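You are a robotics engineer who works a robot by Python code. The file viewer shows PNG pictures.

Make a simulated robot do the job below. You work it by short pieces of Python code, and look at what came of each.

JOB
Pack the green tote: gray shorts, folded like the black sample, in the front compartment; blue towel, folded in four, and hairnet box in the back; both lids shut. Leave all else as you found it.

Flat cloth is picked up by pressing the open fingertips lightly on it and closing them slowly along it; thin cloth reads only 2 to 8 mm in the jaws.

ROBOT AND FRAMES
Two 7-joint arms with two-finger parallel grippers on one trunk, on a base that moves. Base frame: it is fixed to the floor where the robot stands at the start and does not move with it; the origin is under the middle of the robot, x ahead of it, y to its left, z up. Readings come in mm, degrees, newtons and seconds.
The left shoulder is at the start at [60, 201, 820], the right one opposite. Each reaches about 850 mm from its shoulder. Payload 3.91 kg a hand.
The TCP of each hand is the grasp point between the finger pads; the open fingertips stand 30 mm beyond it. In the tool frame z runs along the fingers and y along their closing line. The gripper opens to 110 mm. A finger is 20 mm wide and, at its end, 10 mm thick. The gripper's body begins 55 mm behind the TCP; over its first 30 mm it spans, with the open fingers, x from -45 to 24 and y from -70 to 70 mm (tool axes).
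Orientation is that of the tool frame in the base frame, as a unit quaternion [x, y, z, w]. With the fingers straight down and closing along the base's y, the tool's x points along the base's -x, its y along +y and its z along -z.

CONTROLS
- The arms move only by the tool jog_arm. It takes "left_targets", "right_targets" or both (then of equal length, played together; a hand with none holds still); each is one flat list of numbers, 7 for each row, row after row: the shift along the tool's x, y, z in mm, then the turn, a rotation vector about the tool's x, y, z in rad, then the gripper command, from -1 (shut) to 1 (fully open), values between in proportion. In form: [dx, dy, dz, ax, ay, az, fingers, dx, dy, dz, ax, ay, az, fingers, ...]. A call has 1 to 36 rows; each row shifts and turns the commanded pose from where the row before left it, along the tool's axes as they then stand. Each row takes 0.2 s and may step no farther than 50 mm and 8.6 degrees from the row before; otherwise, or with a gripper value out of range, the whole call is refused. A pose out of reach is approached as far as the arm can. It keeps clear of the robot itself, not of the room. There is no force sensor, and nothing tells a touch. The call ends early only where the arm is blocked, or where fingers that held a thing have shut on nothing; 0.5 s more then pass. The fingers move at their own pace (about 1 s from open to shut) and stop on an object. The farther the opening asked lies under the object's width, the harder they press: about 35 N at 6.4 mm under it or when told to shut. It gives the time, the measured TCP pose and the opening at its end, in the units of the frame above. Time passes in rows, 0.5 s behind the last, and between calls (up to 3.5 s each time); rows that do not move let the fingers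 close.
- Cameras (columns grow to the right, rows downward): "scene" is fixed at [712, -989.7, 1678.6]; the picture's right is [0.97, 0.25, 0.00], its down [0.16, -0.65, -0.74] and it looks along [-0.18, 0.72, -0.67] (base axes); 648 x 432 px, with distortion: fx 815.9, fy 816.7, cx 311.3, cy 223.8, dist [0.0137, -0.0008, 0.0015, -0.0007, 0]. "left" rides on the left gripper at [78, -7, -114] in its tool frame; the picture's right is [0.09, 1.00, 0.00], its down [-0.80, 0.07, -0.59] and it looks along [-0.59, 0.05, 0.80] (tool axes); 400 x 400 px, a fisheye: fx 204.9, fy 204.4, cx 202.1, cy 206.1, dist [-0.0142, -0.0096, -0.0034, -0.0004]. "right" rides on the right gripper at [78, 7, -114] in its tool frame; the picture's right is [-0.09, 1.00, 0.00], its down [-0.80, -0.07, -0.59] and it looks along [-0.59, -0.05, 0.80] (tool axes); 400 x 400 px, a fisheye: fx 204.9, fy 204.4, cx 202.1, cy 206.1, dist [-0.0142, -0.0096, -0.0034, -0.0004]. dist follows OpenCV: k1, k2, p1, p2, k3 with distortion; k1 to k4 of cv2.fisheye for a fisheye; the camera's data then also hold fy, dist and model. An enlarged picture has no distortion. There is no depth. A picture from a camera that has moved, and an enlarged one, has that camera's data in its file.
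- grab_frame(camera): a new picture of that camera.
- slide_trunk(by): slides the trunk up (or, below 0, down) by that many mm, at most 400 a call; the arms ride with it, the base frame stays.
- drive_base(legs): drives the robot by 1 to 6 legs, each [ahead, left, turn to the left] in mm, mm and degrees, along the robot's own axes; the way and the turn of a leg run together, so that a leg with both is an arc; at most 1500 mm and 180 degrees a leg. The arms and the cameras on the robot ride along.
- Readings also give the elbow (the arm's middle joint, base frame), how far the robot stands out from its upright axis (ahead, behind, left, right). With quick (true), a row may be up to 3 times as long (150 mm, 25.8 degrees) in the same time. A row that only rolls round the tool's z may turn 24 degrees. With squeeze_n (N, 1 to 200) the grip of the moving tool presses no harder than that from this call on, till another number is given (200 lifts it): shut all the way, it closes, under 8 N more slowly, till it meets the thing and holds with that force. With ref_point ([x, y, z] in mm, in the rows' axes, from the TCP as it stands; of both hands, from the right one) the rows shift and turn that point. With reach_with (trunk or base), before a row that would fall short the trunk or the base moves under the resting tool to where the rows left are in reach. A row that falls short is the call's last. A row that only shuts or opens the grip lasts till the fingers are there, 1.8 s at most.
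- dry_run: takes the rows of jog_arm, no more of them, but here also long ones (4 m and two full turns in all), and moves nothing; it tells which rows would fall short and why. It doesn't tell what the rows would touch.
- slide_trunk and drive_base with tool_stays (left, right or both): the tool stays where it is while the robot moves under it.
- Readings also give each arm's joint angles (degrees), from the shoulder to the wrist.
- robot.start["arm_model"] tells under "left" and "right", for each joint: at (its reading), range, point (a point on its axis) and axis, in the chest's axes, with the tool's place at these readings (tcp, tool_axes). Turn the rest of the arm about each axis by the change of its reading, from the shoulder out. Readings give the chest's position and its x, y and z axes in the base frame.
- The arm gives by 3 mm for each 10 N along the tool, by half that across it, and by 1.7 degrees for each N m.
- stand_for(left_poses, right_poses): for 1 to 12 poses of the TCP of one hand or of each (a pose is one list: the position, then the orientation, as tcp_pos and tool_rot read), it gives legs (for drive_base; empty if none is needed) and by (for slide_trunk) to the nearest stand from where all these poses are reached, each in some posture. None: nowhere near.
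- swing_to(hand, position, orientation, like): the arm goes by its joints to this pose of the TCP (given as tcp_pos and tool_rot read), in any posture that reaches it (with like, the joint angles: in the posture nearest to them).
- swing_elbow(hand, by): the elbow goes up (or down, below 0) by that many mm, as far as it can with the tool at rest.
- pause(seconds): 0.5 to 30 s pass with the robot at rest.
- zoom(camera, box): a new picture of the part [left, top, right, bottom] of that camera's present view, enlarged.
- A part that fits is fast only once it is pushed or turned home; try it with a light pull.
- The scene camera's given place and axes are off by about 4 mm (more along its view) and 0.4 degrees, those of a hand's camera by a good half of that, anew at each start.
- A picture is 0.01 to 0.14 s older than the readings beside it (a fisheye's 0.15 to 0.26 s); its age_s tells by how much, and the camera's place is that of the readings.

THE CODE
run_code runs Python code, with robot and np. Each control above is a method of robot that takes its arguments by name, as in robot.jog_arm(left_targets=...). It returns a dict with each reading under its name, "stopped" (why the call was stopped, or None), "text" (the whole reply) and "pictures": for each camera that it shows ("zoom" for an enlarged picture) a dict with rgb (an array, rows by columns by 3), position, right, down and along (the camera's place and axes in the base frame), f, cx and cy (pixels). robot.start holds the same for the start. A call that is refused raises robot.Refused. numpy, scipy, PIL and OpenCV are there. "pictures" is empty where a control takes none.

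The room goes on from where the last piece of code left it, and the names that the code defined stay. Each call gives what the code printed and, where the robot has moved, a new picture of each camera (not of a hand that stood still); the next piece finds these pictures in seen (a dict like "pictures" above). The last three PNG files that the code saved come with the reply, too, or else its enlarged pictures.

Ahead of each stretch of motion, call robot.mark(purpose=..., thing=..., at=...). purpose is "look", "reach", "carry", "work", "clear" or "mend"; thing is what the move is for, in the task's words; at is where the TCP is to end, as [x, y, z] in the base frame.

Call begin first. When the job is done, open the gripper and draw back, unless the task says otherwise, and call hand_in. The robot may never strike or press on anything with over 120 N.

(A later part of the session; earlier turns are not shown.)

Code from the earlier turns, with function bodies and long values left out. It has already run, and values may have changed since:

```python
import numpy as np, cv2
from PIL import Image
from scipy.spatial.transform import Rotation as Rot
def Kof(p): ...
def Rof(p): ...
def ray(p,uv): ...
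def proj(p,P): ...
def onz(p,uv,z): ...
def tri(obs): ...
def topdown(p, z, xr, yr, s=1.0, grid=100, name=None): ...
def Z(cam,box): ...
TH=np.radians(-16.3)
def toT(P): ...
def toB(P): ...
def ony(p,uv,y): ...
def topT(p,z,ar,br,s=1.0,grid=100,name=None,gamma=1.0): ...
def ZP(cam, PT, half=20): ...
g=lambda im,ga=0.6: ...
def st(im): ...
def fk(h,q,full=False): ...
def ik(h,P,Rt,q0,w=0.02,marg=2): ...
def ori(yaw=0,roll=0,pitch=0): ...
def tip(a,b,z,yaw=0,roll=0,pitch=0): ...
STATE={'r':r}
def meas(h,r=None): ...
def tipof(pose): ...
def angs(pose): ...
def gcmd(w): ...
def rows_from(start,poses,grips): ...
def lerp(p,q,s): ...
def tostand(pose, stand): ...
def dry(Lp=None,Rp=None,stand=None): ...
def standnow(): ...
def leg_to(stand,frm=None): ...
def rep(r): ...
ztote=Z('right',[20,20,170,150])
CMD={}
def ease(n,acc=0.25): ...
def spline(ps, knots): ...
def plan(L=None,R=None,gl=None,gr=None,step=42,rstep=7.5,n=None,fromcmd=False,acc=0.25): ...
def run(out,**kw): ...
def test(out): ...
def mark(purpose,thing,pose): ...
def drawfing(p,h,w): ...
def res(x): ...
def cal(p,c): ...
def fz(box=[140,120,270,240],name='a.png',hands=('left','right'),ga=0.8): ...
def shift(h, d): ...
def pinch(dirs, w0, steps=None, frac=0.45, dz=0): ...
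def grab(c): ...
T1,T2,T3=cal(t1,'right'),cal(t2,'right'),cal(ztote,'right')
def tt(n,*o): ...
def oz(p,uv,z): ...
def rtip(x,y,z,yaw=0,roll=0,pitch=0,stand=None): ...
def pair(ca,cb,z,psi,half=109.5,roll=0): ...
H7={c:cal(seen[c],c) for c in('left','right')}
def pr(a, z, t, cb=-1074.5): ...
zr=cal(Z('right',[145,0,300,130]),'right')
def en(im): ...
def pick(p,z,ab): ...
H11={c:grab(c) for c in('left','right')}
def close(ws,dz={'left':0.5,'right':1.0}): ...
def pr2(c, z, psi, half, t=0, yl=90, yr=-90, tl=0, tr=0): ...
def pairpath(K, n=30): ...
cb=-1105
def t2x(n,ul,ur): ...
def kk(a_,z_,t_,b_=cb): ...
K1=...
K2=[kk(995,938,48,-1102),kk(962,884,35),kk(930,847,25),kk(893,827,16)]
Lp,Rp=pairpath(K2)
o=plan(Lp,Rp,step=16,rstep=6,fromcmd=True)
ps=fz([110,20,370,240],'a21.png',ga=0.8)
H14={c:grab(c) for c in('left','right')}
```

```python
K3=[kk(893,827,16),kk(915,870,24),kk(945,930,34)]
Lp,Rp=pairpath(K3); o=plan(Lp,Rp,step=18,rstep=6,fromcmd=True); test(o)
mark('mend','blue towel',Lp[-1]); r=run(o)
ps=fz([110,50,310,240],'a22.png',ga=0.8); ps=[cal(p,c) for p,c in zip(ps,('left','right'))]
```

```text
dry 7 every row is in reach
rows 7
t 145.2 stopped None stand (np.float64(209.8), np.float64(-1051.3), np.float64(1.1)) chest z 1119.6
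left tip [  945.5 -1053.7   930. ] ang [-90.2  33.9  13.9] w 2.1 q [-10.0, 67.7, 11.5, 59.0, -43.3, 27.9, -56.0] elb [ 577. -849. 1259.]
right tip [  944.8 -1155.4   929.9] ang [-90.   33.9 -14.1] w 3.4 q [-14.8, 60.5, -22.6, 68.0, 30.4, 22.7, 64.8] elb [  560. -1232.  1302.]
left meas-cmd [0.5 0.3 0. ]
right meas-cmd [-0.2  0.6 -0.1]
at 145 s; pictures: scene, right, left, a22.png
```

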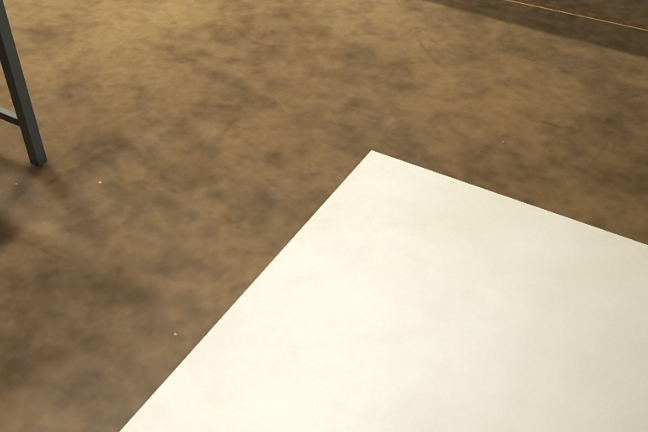

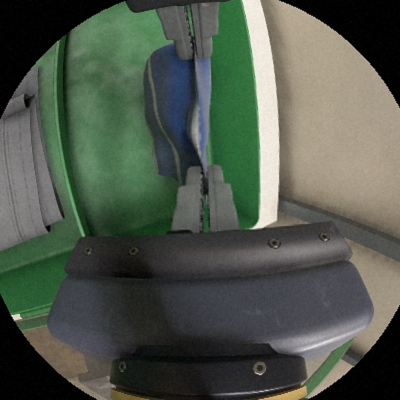

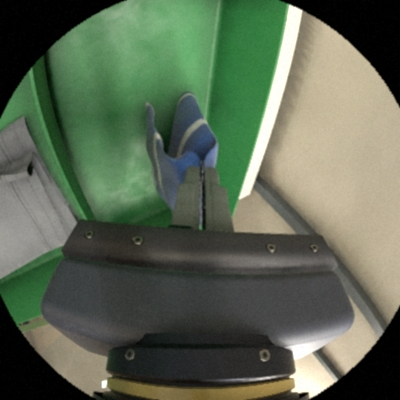

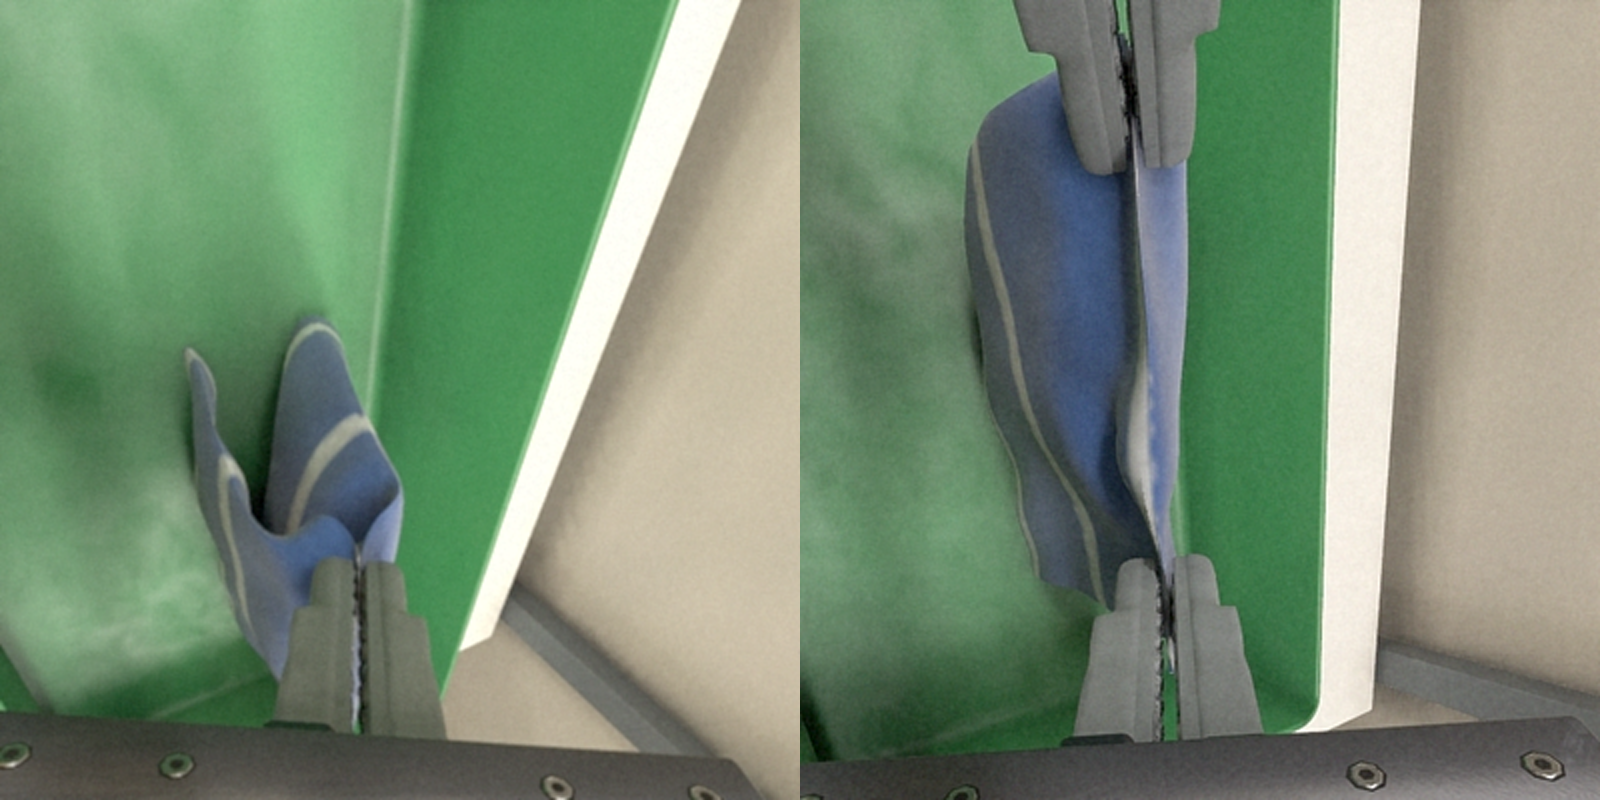

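```python
for n,uv in(('near fold corner',(188,349)),('far fold corner',(315,320)),('far inner',(283,375))):
    print(n,[toT(onz(ps[0],[(np.array(uv)+.5)/2-.5],z_))[0].round().tolist() for z_ in(803,812)])
t2x('near stripe fold end',(225,457),(175,148))
print('near free corner',[toT(onz(ps[1],[(np.array((240,580))+.5)/2-.5],z_))[0].round().tolist() for z_ in(803,815,825)])
```

```text
near fold corner [[949.0, -1037.0, 803.0], [946.0, -1034.0, 812.0]]
far fold corner [[1004.0, -1034.0, 803.0], [999.0, -1030.0, 812.0]]
far inner [[989.0, -1053.0, 803.0], [984.0, -1049.0, 812.0]]
near stripe fold end [  931. -1040.   874.] [1.0, 1.0]
near free corner [[952.0, -1173.0, 803.0], [948.0, -1171.0, 815.0], [945.0, -1168.0, 825.0]]
at 145 s; pictures: none, as the robot has not moved
```

```python
K=[kk(945,930,34),kk(975,1010,42),kk(1020,1052,52,-1102),kk(1072,1046,63,-1098),kk(1084,1018,66,-1095),kk(1078,996,66,-1095),kk(1040,972,58,-1098),kk(995,941,50,-1102),kk(960,912,45),kk(930,884,41),kk(903,862,38),kk(882,848,36)]
Lp,Rp=pairpath(K,50); o=plan(Lp,Rp,step=21,rstep=6,fromcmd=True,acc=0.2); test(o)
mark('mend','blue towel',Lp[-1]); r=run(o)
ps=fz([130,20,330,220],'a23.png',ga=0.8); ps=[cal(p,c) for p,c in zip(ps,('left','right'))]
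H14={c:grab(c) for c in('left','right')}
Image.fromarray(np.hstack([topT(H14[c],807,(800,1080),(-1260,-940),2.5,grid=50) for c in('left','right')])).save('d23.png')
```

```text
dry 24 every row is in reach
rows 24
t 150.8 stopped None stand (np.float64(209.8), np.float64(-1051.3), np.float64(1.1)) chest z 1119.6
left tip [  882.1 -1054.9   848.5] ang [-89.8  36.   14.1] w 2.1 q [-22.1, 69.2, -12.8, 77.7, -44.2, 2.0, -37.1] elb [ 563. -914. 1273.]
right tip [  882.2 -1156.1   848. ] ang [-89.8  36.2 -13.8] w 3.2 q [-2.2, 60.4, -3.4, 85.6, 33.2, -1.7, 48.0] elb [  571. -1293.  1281.]
left meas-cmd [ 0.1 -0.9  0.5]
right meas-cmd [ 0.2 -0.1  0. ]
at 151 s; pictures: scene, right, left, a23.png, d23.png
```

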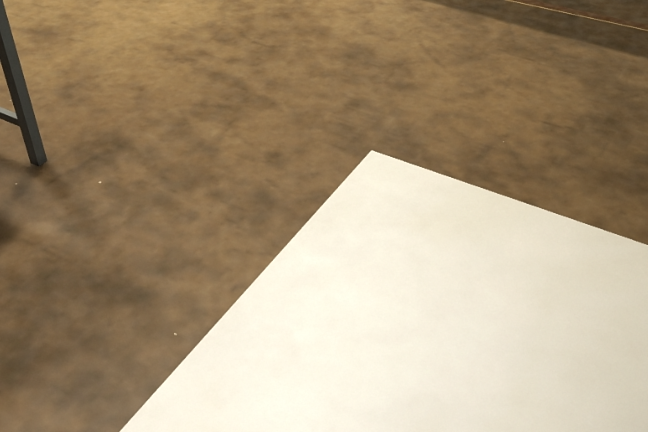

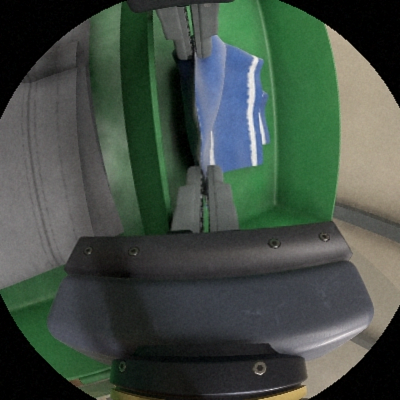

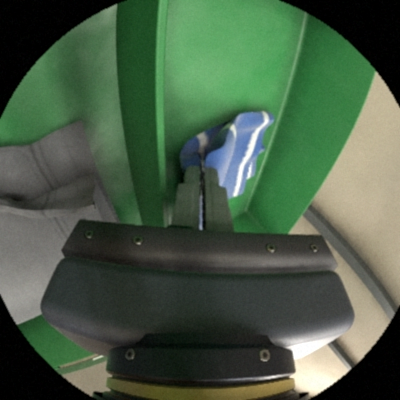

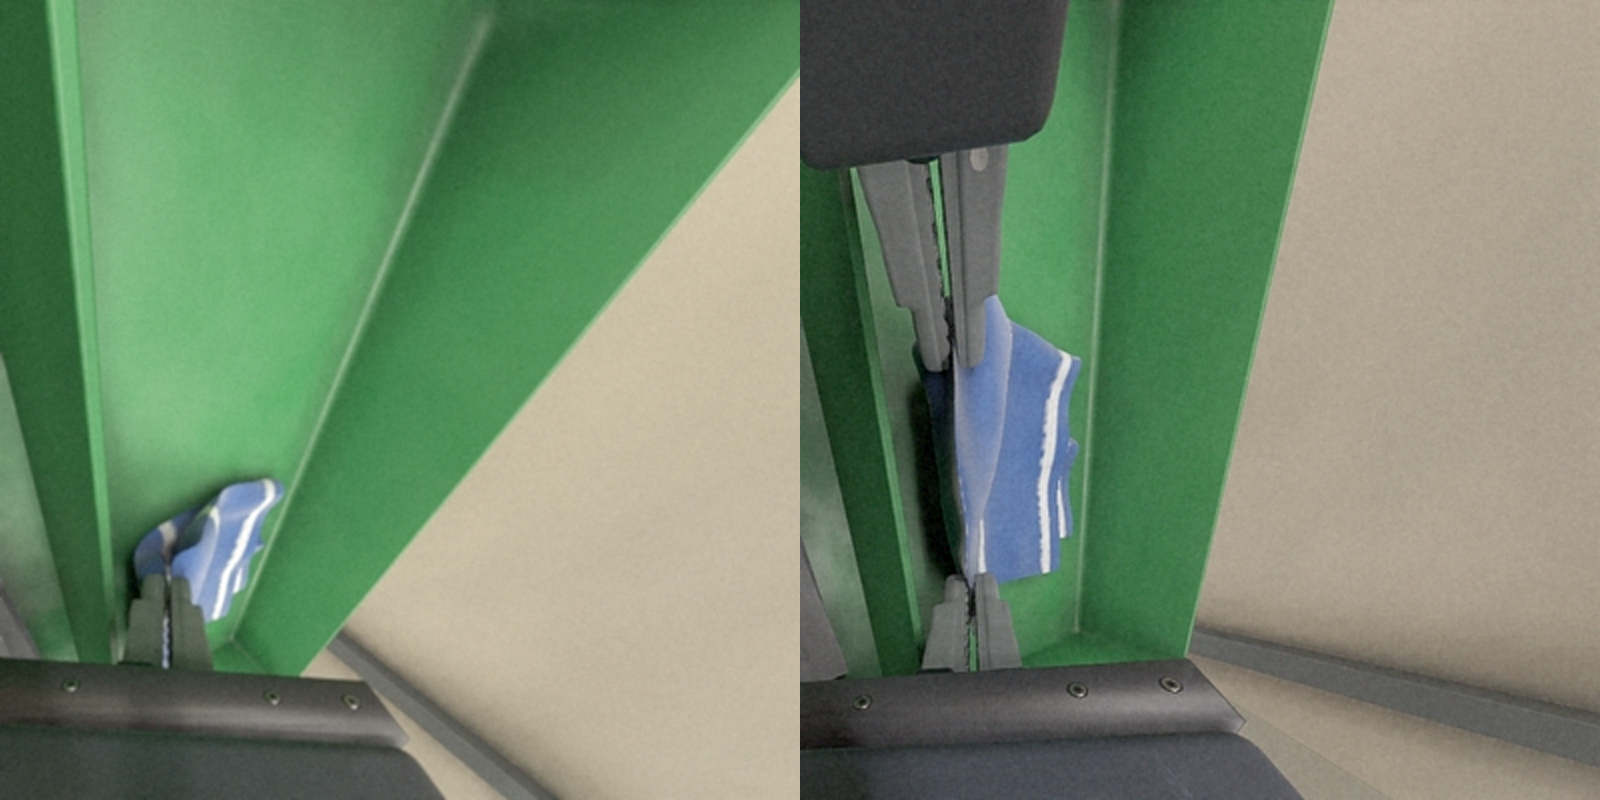

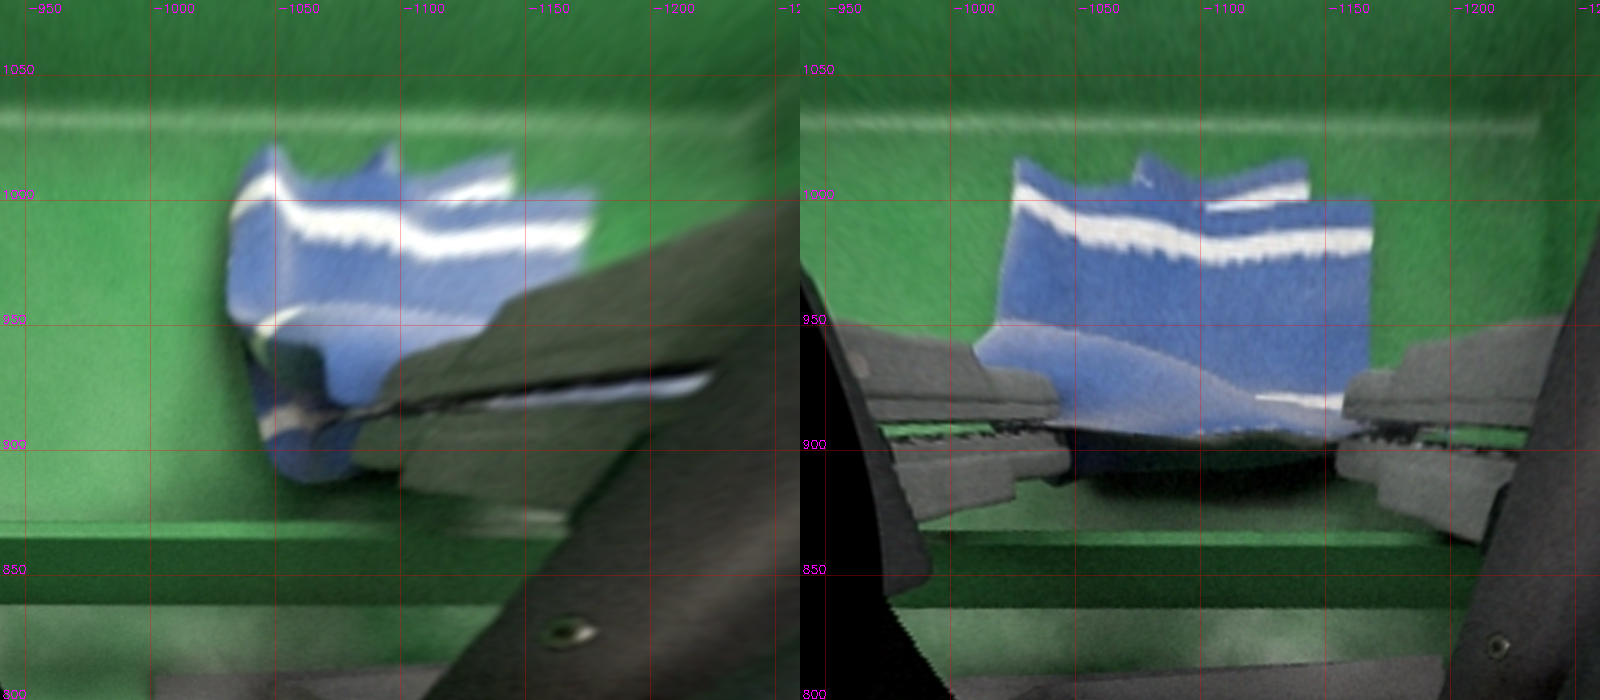

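```python
W=[pr2((882,cb),856,0,51,25,-90,-90,14,14),pr2((874,cb),888,0,52,18,-90,-90,14,14),pr2((850,cb),990,0,70,18,-85,-90,10,10),(tip(760,-960,1150,-45,0,20),tip(760,-1200,1150,-90,10,0))]
o=plan([w[0] for w in W],[w[1] for w in W],gl=lambda s:min(30,14+s*60) if s<0.4 else 78,gr=lambda s:min(30,14+s*60) if s<0.4 else 50,step=26,fromcmd=True,acc=0.45); test(o)
print([(tipof(p).round().tolist(),round(angs(p)[1])) for p in o['left'][2][:8]], [round((w+1)*55) for w in o['left'][0][6::7][:8]])
mark('clear','blue towel',W[-1][0]); r=run(o)
H15={c:grab(c) for c in('left','right')}
Image.fromarray(np.hstack([topT(H15[c],807,(800,1080),(-1260,-940),2.5,grid=50) for c in('left','right')])).save('d24.png')
```

```text
dry 20 every row is in reach
[([882.0, -1054.0, 848.0], 34), ([882.0, -1054.0, 849.0], 31), ([882.0, -1054.0, 852.0], 28), ([882.0, -1054.0, 858.0], 24), ([877.0, -1054.0, 875.0], 19), ([872.0, -1052.0, 897.0], 18), ([867.0, -1049.0, 921.0], 18), ([861.0, -1045.0, 948.0], 18)] [17, 20, 23, 26, 29, 30, 30, 78]
rows 20
t 155.4 stopped None stand (np.float64(209.8), np.float64(-1051.3), np.float64(1.1)) chest z 1120.6
left tip [ 760.2 -959.3 1149.1] ang [-45.1   0.1  19.9] w 77.5 q [-8.3, 27.9, 15.4, 78.9, -19.1, 64.1, -20.5] elb [ 424. -765. 1409.]
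right tip [  760.4 -1199.4  1150. ] ang [-90.   10.2   0. ] w 50.4 q [-49.6, 36.9, -56.0, 75.6, 10.0, 71.4, 89.5] elb [  407. -1197.  1428.]
left meas-cmd [ 0.2  0.7 -0.9]
right meas-cmd [ 0.4  0.6 -0. ]
at 155 s; pictures: scene, right, left, d24.png
```

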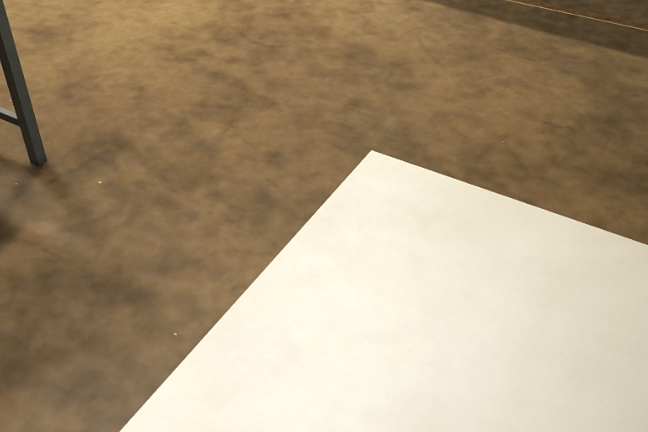

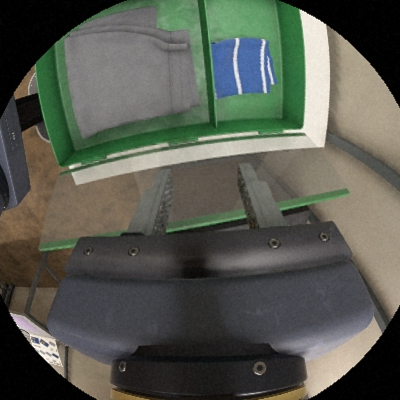

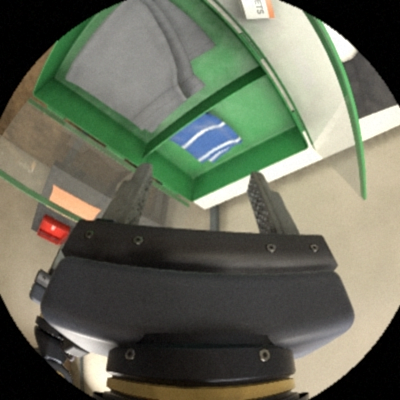

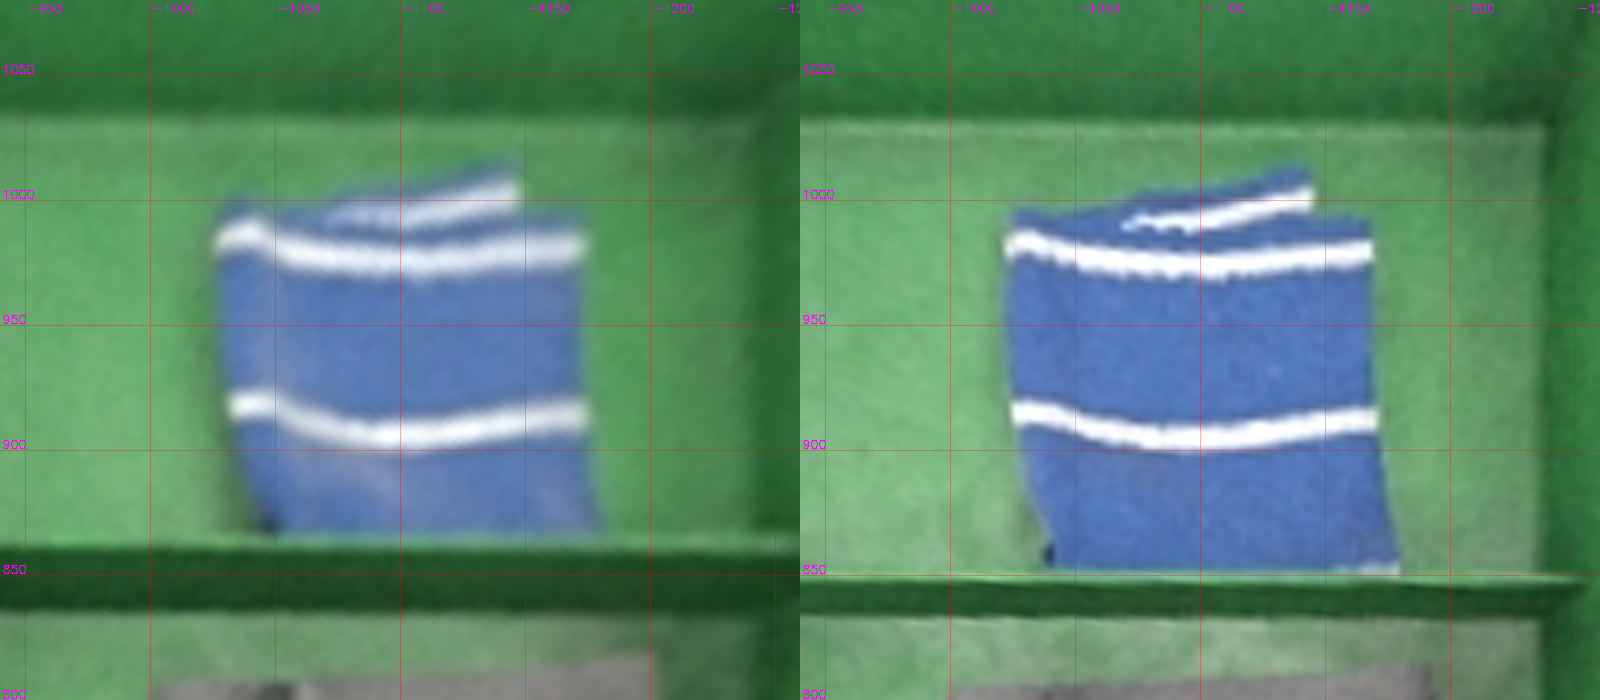

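```python
za_=cal(Z('right',[205,30,285,105]),'right'); zb_=cal(Z('left',[165,100,250,170]),'left')
Image.fromarray(np.hstack([cv2.resize(g(p['rgb'],.8),None,fx=2,fy=2,interpolation=cv2.INTER_CUBIC) for p in(za_,zb_)])).save('a25.png')
# box from the earlier views
Image.fromarray(np.hstack([topT(p,841,(610,780),(-870,-720),3.5,grid=10) for p in(H11['right'],H7['left'],cal(ztote,'right'))])).save('b25.png')
Image.fromarray(np.hstack([cv2.resize(g(H15[c]['rgb'],.8),None,fx=2.4,fy=2.4,interpolation=cv2.INTER_CUBIC) for c in('left','right')])).save('c25.png')
```

```text
at 155 s; pictures: a25.png, b25.png, c25.png
```

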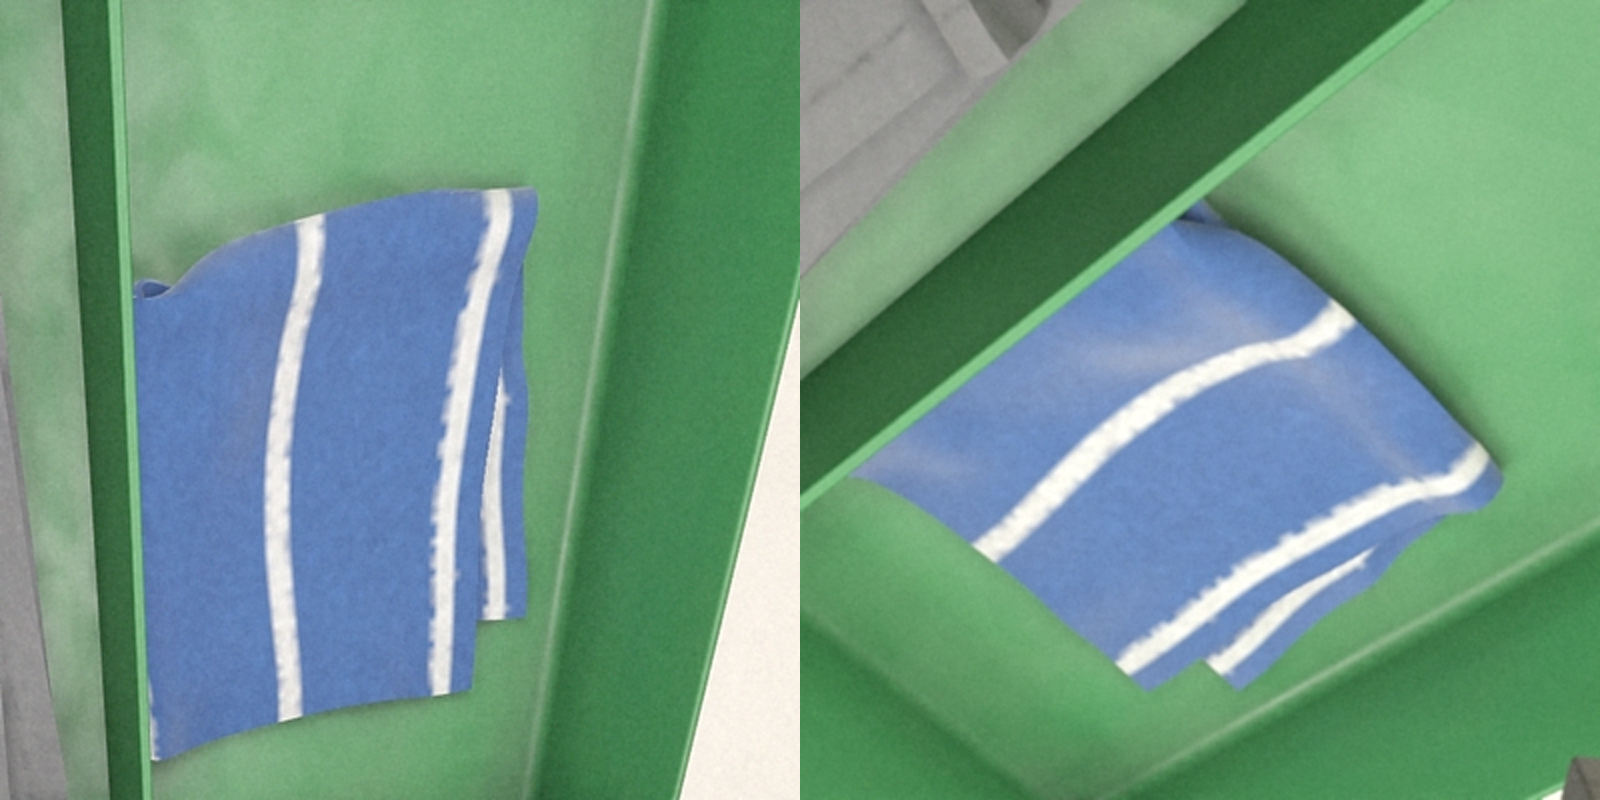

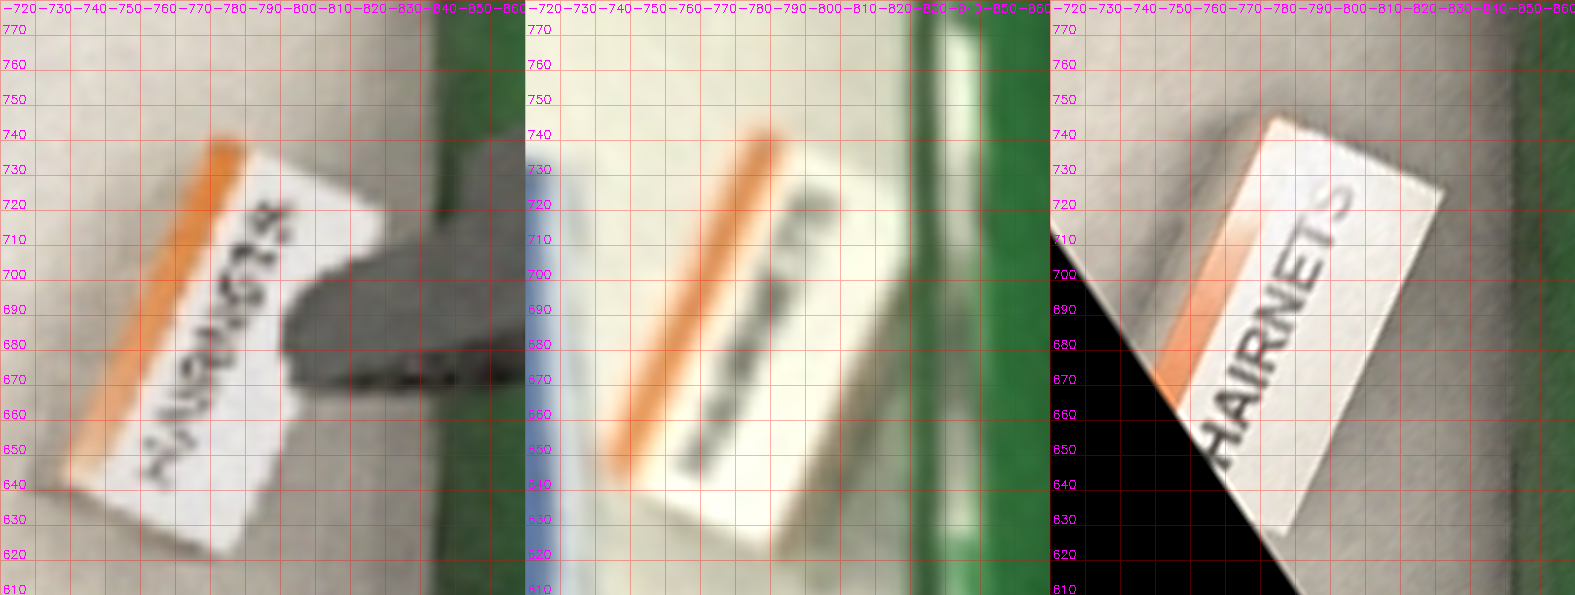

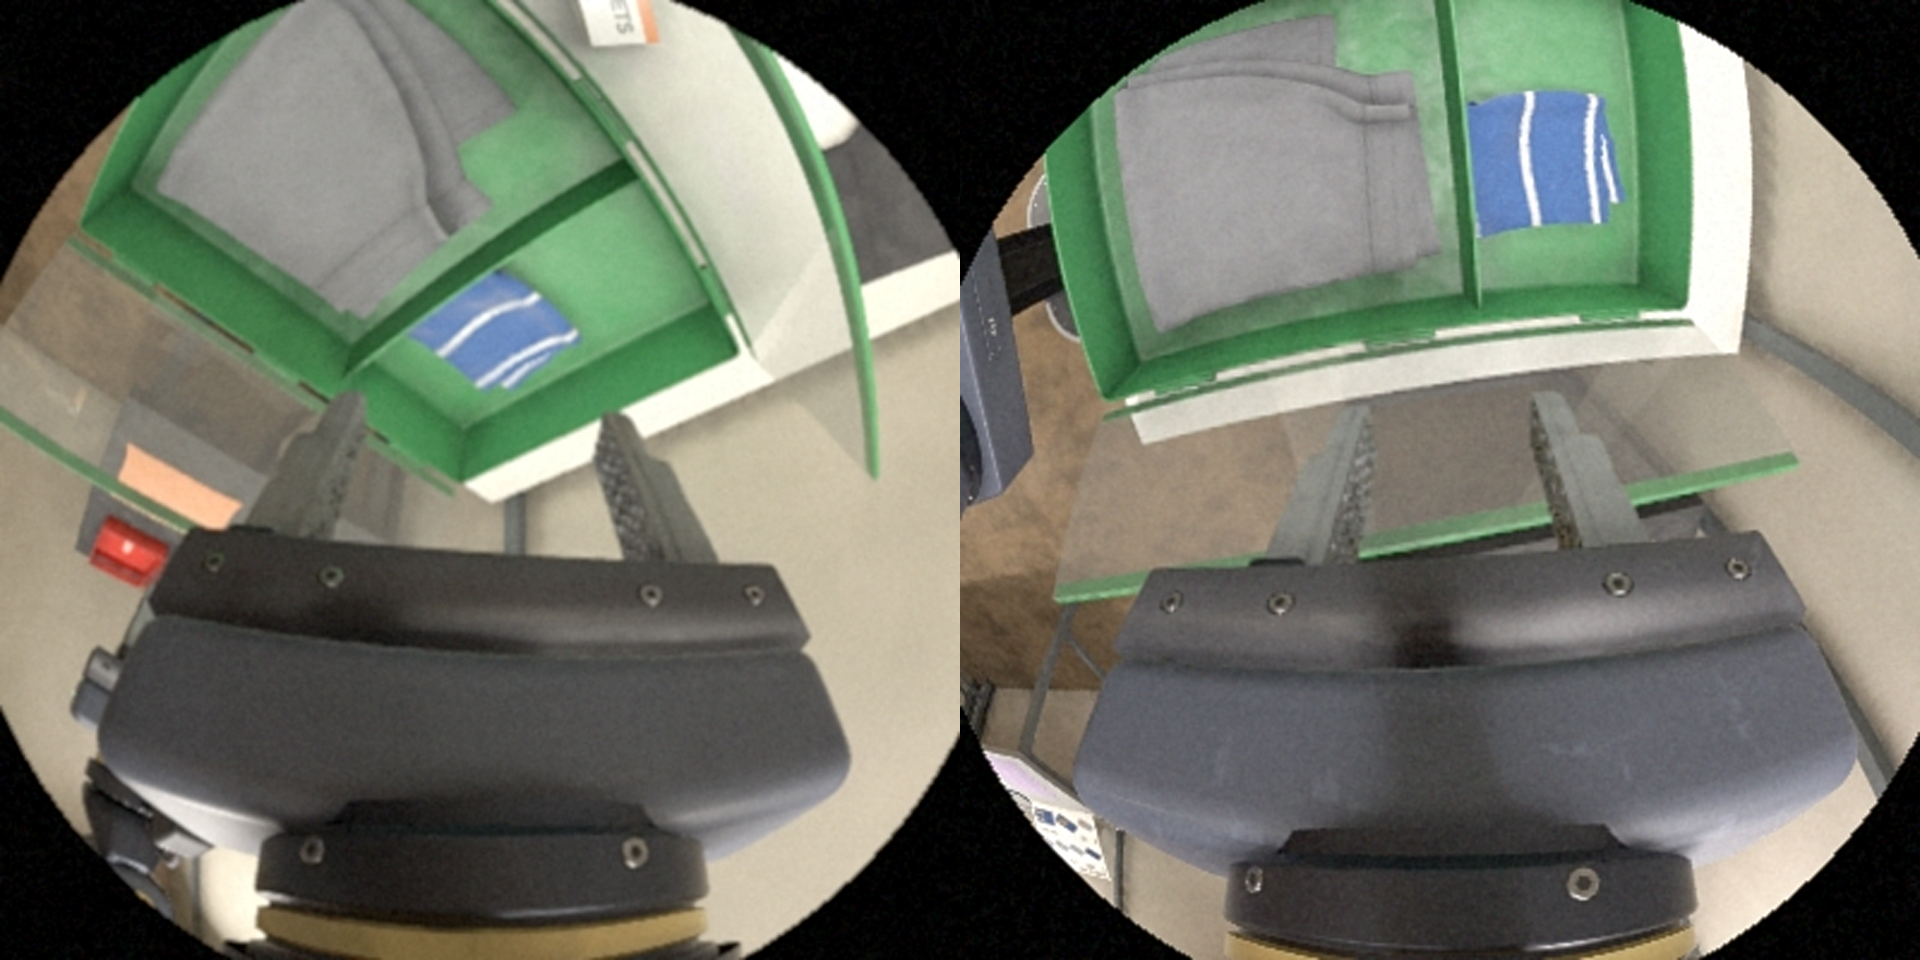

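```python
def bz(obs):
    A=[];B=[]
    for p,uv in obs:
        d=toT(ray(p,[uv])[0]); o_=toT(p['position']); n_=np.array([-d[2],d[1]]); n_/=np.linalg.norm(n_); A.append(n_); B.append(n_@o_[1:])
    A=np.array(A);B=np.array(B); x=np.linalg.lstsq(A,B,rcond=None)[0]; return x.round(1),(A@x-B).round(1)
s24=lambda u_,v_:((u_+.5)/2.4-.5,(v_+.5)/2.4-.5)
print('R bar',bz([(H15['right'],s24(120,588)),(H15['right'],s24(480,531)),(H15['right'],s24(800,466)),(H15['left'],s24(100,475)),(H15['left'],s24(30,430)),(H7['right'],((1300-840)/3.5+160,762/3.5)),(zr,(700/2.2,740/2.2))]))
print('L bar',bz([(H15['left'],s24(868,400)),(H15['left'],s24(838,240)),(H7['left'],(100/3.5,745/3.5)),(T2,(420/1.5,450/1.5)),(T3,(372/1.5,480/1.5))]))
print('R hinge strip',bz([(H15['right'],s24(180,408)),(H15['right'],s24(500,343)),(H15['left'],s24(420,468)),(H15['left'],s24(100,258)),(H7['right'],((1300-840)/3.5+160,546/3.5))]))
X,e=tri([(H15['right'],s24(835,460)),(zr,(752/2.2,738/2.2))]); print('R far end',toT(X).round(),e)
X,e=tri([(H15['right'],s24(97,598)),(H7['right'],(247,218))]); print('R near end',toT(X).round(),e)
```

```text
R bar (array([-1315. ,  1065.8]), array([-3.1, -1.8, -2.4,  0.5, -0.7,  3.5,  3.9]))
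L bar (array([-804.3, 1073.9]), array([ 1.7,  1.3, -2.9, -0.7, -0.2]))
R hinge strip (array([-1256. ,   901.8]), array([-0.7,  0.6, -1.2,  1.2,  0.1]))
R far end [ 1013. -1296.  1089.] [1.4, 1.4]
R near end [  483. -1309.  1074.] [0.8, 0.8]
at 155 s; pictures: none, as the robot has not moved
```

```python
def lidpts(side,ang=None):
    hb,hz,sg=(-862,905,1) if side=='L' else (-1247,905,-1)
    an=np.radians(ang if ang is not None else (109.5 if side=='L' else 111))
    A,S_=np.meshgrid(np.arange(478,1045,12.),np.linspace(0,188,16))
    return np.c_[A.ravel(),(hb-sg*S_*np.cos(an)).ravel(),(hz+S_*np.sin(an)).ravel()]
def rimpts():
    P=[]
    for z_ in np.arange(805,901,12.):
        for a_ in np.arange(482,1040,12.): P+=[[a_,-869,z_],[a_,-1242,z_]]
        for b_ in np.arange(-1242,-868,12.):
            P+=[[483,b_,z_],[1038,b_,z_]]
            if z_<868: P+=[[838,b_,z_+1]]
    return np.array(P)
def segd(P,a_,b_):
    v=b_-a_; t=np.clip((P-a_)@v/(v@v),0,1); return np.linalg.norm(P-a_-t[:,None]*v,axis=1).min()
def boxd(Q,lo,hi): return np.linalg.norm(np.maximum(0,np.maximum(np.array(lo)-Q,Q-np.array(hi))),axis=1).min()
def sim(h,poses,obst,stand=None,q0=None,every=1):
    r_=STATE['r']; s=stand or standnow(); q=np.array(q0 if q0 is not None else r_[h+'_joint angles'],float)
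    Rn=Rot.from_euler('z',np.radians(s[2])+TH).as_matrix(); cp=toB([s[0],s[1],r_['chest position'][2]])+Rn@[2.5,0,0]
    out=[]
    for P,Rm in poses:
        q,e=ik(h,Rn.T@(P-cp),Rn.T@Rm,q); _,_,pp=fk(h,q,True); pp=toT(pp@Rn.T+cp)
        Q=(toB(obst)-P)@Rm
        hand=min(boxd(Q,(-24,-70,-100),(24,70,-55)),boxd(Q,(-48,-22,-100),(0,22,-55)),boxd(Q,(30,-25,-135),(102,25,-98)),segd(Q,np.array([0,0,-100.]),np.array([0,0,-205.]))-45)
        out.append((tipof((P,Rm)).round().tolist(),pp[3].round().tolist(),'up',round(segd(obst,pp[1],pp[3])-62),'fore',round(segd(obst,pp[3],pp[5])-52),'hand',round(hand),'err',round(e)))
    for o_ in out[::every]: print(*o_)
    print('min',[min(o_[i] for o_ in out) for i in(3,5,7)],q.round()); return q
OB=np.vstack([lidpts('L'),lidpts('R'),rimpts()])
Bg=tip(675,-781,812,-24.6,0,33)
Wb=[tip(680,-730,1150,-30,0,25),tip(635,-690,1030,-24.6,0,30),tip(622,-735,905,-24.6,0,33),Bg]
o=plan(Wb,step=36,gl=76); test(o); qg=sim('left',o['left'][2],OB,every=2)
```

```text
dry 24 every row is in reach
[757.0, -949.0, 1149.0] [420.0, -761.0, 1409.0] up 145 fore 251 hand 153 err 0
[745.0, -909.0, 1149.0] [396.0, -745.0, 1416.0] up 149 fore 241 hand 141 err 0
[726.0, -849.0, 1150.0] [359.0, -729.0, 1423.0] up 154 fore 235 hand 138 err 0
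[704.0, -788.0, 1150.0] [324.0, -722.0, 1429.0] up 157 fore 239 hand 137 err 0
[686.0, -742.0, 1150.0] [300.0, -723.0, 1433.0] up 158 fore 250 hand 138 err 0
[667.0, -711.0, 1132.0] [284.0, -725.0, 1435.0] up 158 fore 242 hand 127 err 0
[644.0, -692.0, 1063.0] [287.0, -721.0, 1433.0] up 158 fore 191 hand 83 err 0
[629.0, -696.0, 1000.0] [309.0, -705.0, 1424.0] up 157 fore 143 hand 50 err 0
[621.0, -720.0, 939.0] [334.0, -666.0, 1397.0] up 155 fore 91 hand 42 err 0
[627.0, -745.0, 883.0] [360.0, -608.0, 1340.0] up 147 fore 56 hand 38 err 0
[650.0, -765.0, 841.0] [397.0, -585.0, 1288.0] up 134 fore 45 hand 32 err 0
[670.0, -778.0, 817.0] [423.0, -582.0, 1260.0] up 122 fore 41 hand 28 err 0
min [119, 40, 27] [  50.   51.   29.  118.   33.  -15. -102.]
at 155 s; pictures: scene
```

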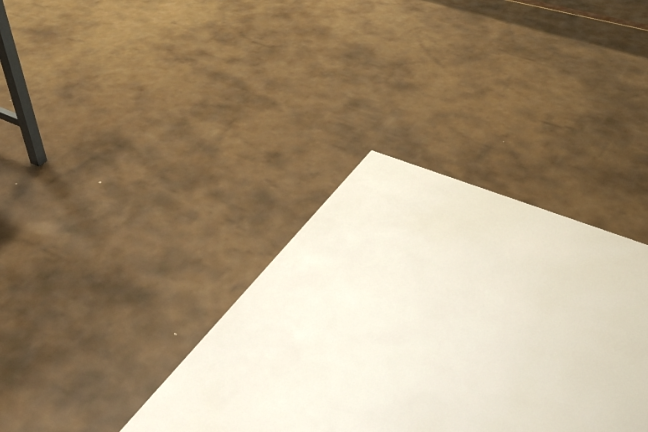

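```python
Wb=[tip(680,-730,1150,-30,0,25),tip(635,-690,1030,-24.6,0,30),tip(630,-752,885,-24.6,0,33)]
o=plan(Wb,step=38,gl=74); test(o)
mark('reach','hairnet box',Bg); r=run(o)
pL=grab('left'); zb2=cal(Z('left',[130,60,280,230]),'left')
Image.fromarray(np.hstack([topT(pL,841,(590,780),(-880,-700),4,grid=10),cv2.resize(zb2['rgb'],(760,760),interpolation=cv2.INTER_CUBIC)])).save('b26.png')
```

```text
dry 20 every row is in reach
rows 20
t 160.0 stopped None stand (np.float64(209.8), np.float64(-1051.3), np.float64(1.1)) chest z 1120.6
left tip [ 629.7 -753.1  883.8] ang [-24.3  -0.2  33. ] w 73.5 q [57.4, 32.0, 31.1, 127.7, 44.6, -4.4, -110.2] elb [ 360. -607. 1338.]
right tip [  760.1 -1198.6  1149.9] ang [-90.   10.2   0. ] w 50.4 q [-49.5, 37.0, -56.0, 75.6, 10.1, 71.4, 89.4] elb [  407. -1197.  1428.]
left meas-cmd [-0.3 -1.1 -1.2]
at 160 s; pictures: scene, left, b26.png
```

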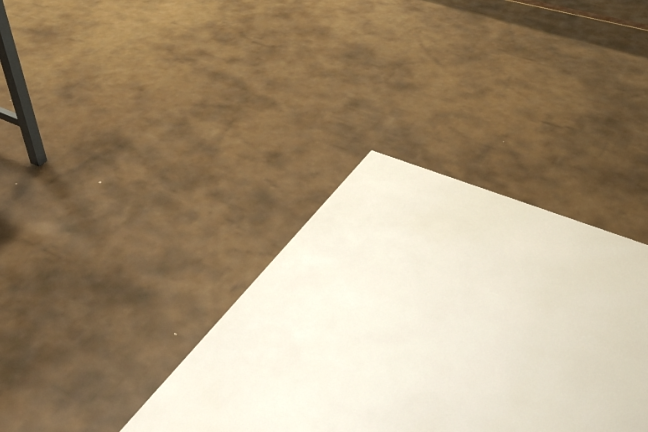

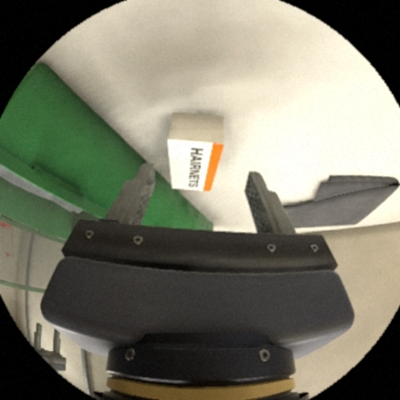

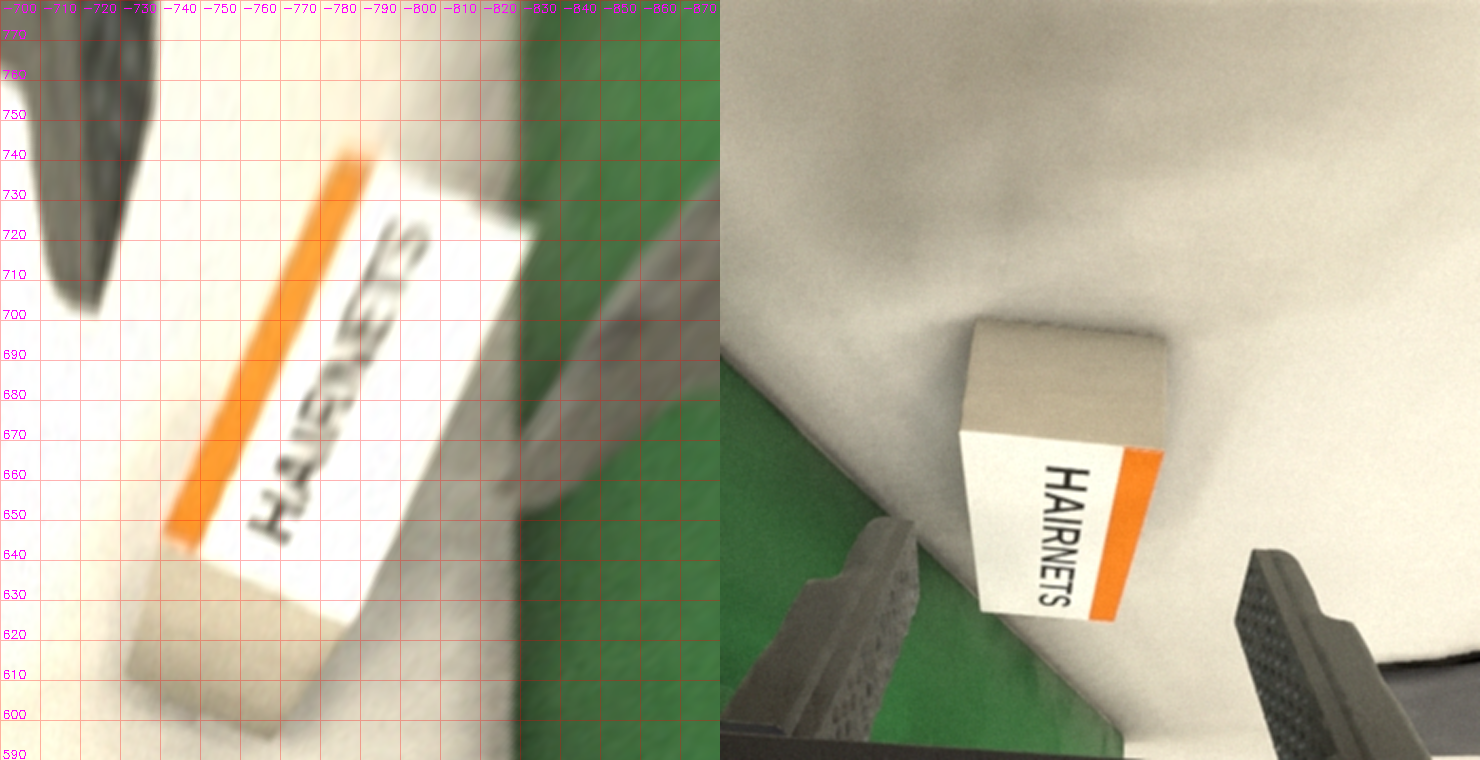

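```python
Bg=tip(682,-784.5,813,-25,0,33)
o=plan([Bg],step=22,fromcmd=True,acc=0.4); test(o); _=sim('left',o['left'][2],OB,every=10)
mark('reach','hairnet box',Bg); r=run(o)
o={'left':(rows_from(CMD['left'],[CMD['left']],[-1]),0,[CMD['left']])}
r=run(o,squeeze_n=7)
ps=fz([110,100,300,250],'a27.png',hands=('left',),ga=0.9)
```

```text
dry 6 every row is in reach
[634.0, -755.0, 879.0] [368.0, -604.0, 1331.0] up 145 fore 46 hand 29 err 0
min [118, 37, 24] [  51.   52.   31.  117.   41.  -16. -110.]
rows 6
t 161.8 stopped None stand (np.float64(209.8), np.float64(-1051.3), np.float64(1.1)) chest z 1120.6
left tip [ 682.1 -785.3  811.7] ang [-24.6  -0.2  32.9] w 73.5 q [51.1, 51.7, 31.1, 117.7, 39.7, -15.8, -108.5] elb [ 429. -580. 1247.]
right tip [  760.1 -1198.6  1149.9] ang [-90.   10.2   0. ] w 50.4 q [-49.6, 36.9, -56.0, 75.6, 10.0, 71.3, 89.5] elb [  407. -1197.  1428.]
left meas-cmd [ 0.1 -0.8 -1.3]
rows 1
t 164.1 stopped None stand (np.float64(209.8), np.float64(-1051.3), np.float64(1.1)) chest z 1120.6
left tip [ 681.7 -786.2  812.2] ang [-24.7  -0.2  33. ] w 54.1 q [51.3, 51.7, 31.4, 117.9, 39.4, -16.1, -108.2] elb [ 429. -580. 1247.]
right tip [  760.2 -1198.6  1149.9] ang [-90.   10.2   0. ] w 50.4 q [-49.6, 36.9, -56.0, 75.6, 10.0, 71.3, 89.5] elb [  407. -1197.  1428.]
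left meas-cmd [-0.3 -1.7 -0.8]
at 164 s; pictures: scene, left, a27.png
```

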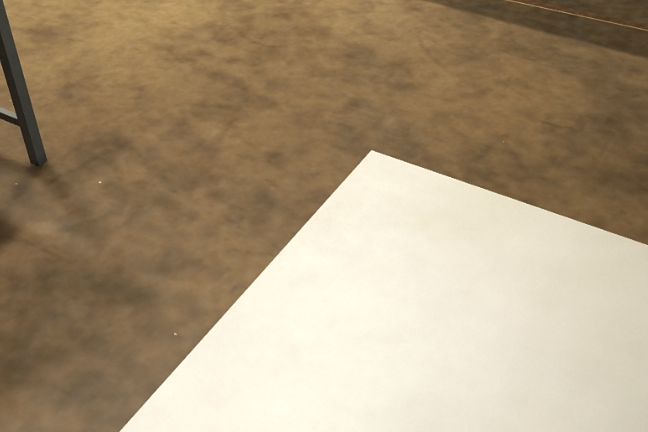

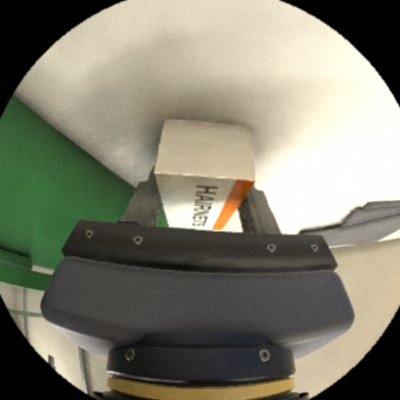

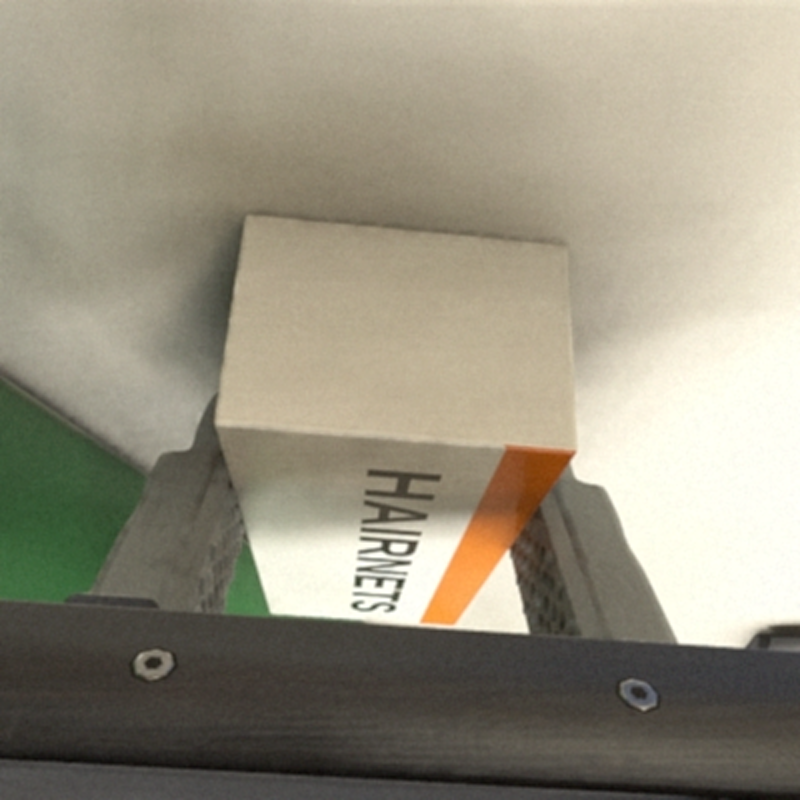

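```python
Bp=tip(942,-958,816,0,0,33)
Wb=[tip(676,-776,850,-25,0,33),tip(655,-712,975,-25,0,33),tip(672,-705,1125,-20,0,33),tip(775,-840,1160,-10,0,33),tip(900,-955,1070,0,0,33),tip(940,-958,900,0,0,33),tip(942,-958,835,0,0,33)]
o=plan(Wb,step=36,fromcmd=True,acc=0.15); test(o); _=sim('left',o['left'][2]+[Bp],OB,every=3)
# clearance of the carried box itself
P_,R_=CMD['left']; cor=np.array([[a_,b_,z_] for a_ in(-56,0,56) for b_ in(-27,27) for z_ in(799.5,843)],float); ca,sa=np.cos(np.radians(-25)),np.sin(np.radians(-25))
cor=toB(np.c_[683+ca*cor[:,0]-sa*cor[:,1],-786+sa*cor[:,0]+ca*cor[:,1],cor[:,2]]); loc=(cor-P_)@R_
print([round(min(np.linalg.norm(OB-c_,axis=1).min() for c_ in toT(loc@Rm.T+P))) for P,Rm in o['left'][2]])
```

```text
dry 34 every row is in reach
[681.0, -783.0, 821.0] [428.0, -584.0, 1258.0] up 120 fore 36 hand 23 err 0
[671.0, -763.0, 877.0] [404.0, -623.0, 1333.0] up 137 fore 38 hand 22 err 0
[656.0, -715.0, 957.0] [355.0, -686.0, 1404.0] up 153 fore 104 hand 42 err 0
[660.0, -709.0, 1059.0] [294.0, -722.0, 1433.0] up 158 fore 172 hand 63 err 0
[676.0, -707.0, 1130.0] [271.0, -730.0, 1438.0] up 158 fore 228 hand 117 err 0
[729.0, -778.0, 1154.0] [305.0, -730.0, 1435.0] up 158 fore 222 hand 128 err 0
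[792.0, -859.0, 1157.0] [375.0, -756.0, 1428.0] up 153 fore 223 hand 128 err 0
[861.0, -928.0, 1117.0] [453.0, -814.0, 1401.0] up 139 fore 211 hand 109 err 0
[906.0, -956.0, 1057.0] [505.0, -850.0, 1361.0] up 122 fore 180 hand 93 err 0
[932.0, -958.0, 966.0] [545.0, -866.0, 1312.0] up 100 fore 126 hand 65 err 0
[941.0, -958.0, 876.0] [574.0, -882.0, 1258.0] up 76 fore 91 hand 35 err 0
[942.0, -958.0, 835.0] [584.0, -890.0, 1231.0] up 66 fore 81 hand 20 err 0
min [61, 33, 19] [-14.  77. -13.  58. -37.  19.  40.]
[36, 39, 43, 46, 54, 62, 64, 58, 48, 42, 44, 52, 59, 56, 53, 59, 63, 65, 67, 74, 87, 102, 112, 115, 110, 102, 93, 80, 53, 41, 40, 39, 39, 39]
at 164 s; pictures: scene
```

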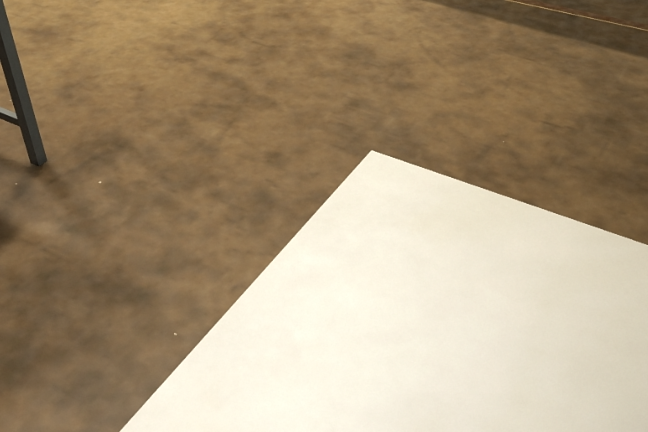

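```python
Wb[-1]=tip(942,-958,816.5,0,0,33)
o=plan(Wb,step=37,fromcmd=True,acc=0.17); test(o)
mark('carry','hairnet box',Wb[-1]); r=run(o)
ps=fz([60,60,340,250],'a28.png',hands=('left',),ga=0.8)
zr2=Z('right',[200,0,300,100]); Image.fromarray(cv2.resize(g(zr2['rgb'],.8),None,fx=2,fy=2)).save('b28.png')
```

```text
dry 34 every row is in reach
rows 34
t 171.3 stopped None stand (np.float64(209.8), np.float64(-1051.3), np.float64(1.1)) chest z 1119.4
left tip [ 943.7 -961.3  820.7] ang [-0.2 -0.1 33.6] w 54.3 q [-16.5, 76.6, -16.5, 60.0, -31.4, 17.1, 37.3] elb [ 585. -904. 1225.]
right tip [  760.3 -1199.9  1149.4] ang [-90.   10.2   0. ] w 50.4 q [-49.6, 36.9, -56.0, 75.5, 10.0, 71.5, 89.5] elb [  407. -1197.  1427.]
left meas-cmd [ 1.7 -3.3  4.2]
at 171 s; pictures: scene, left, a28.png, b28.png
```

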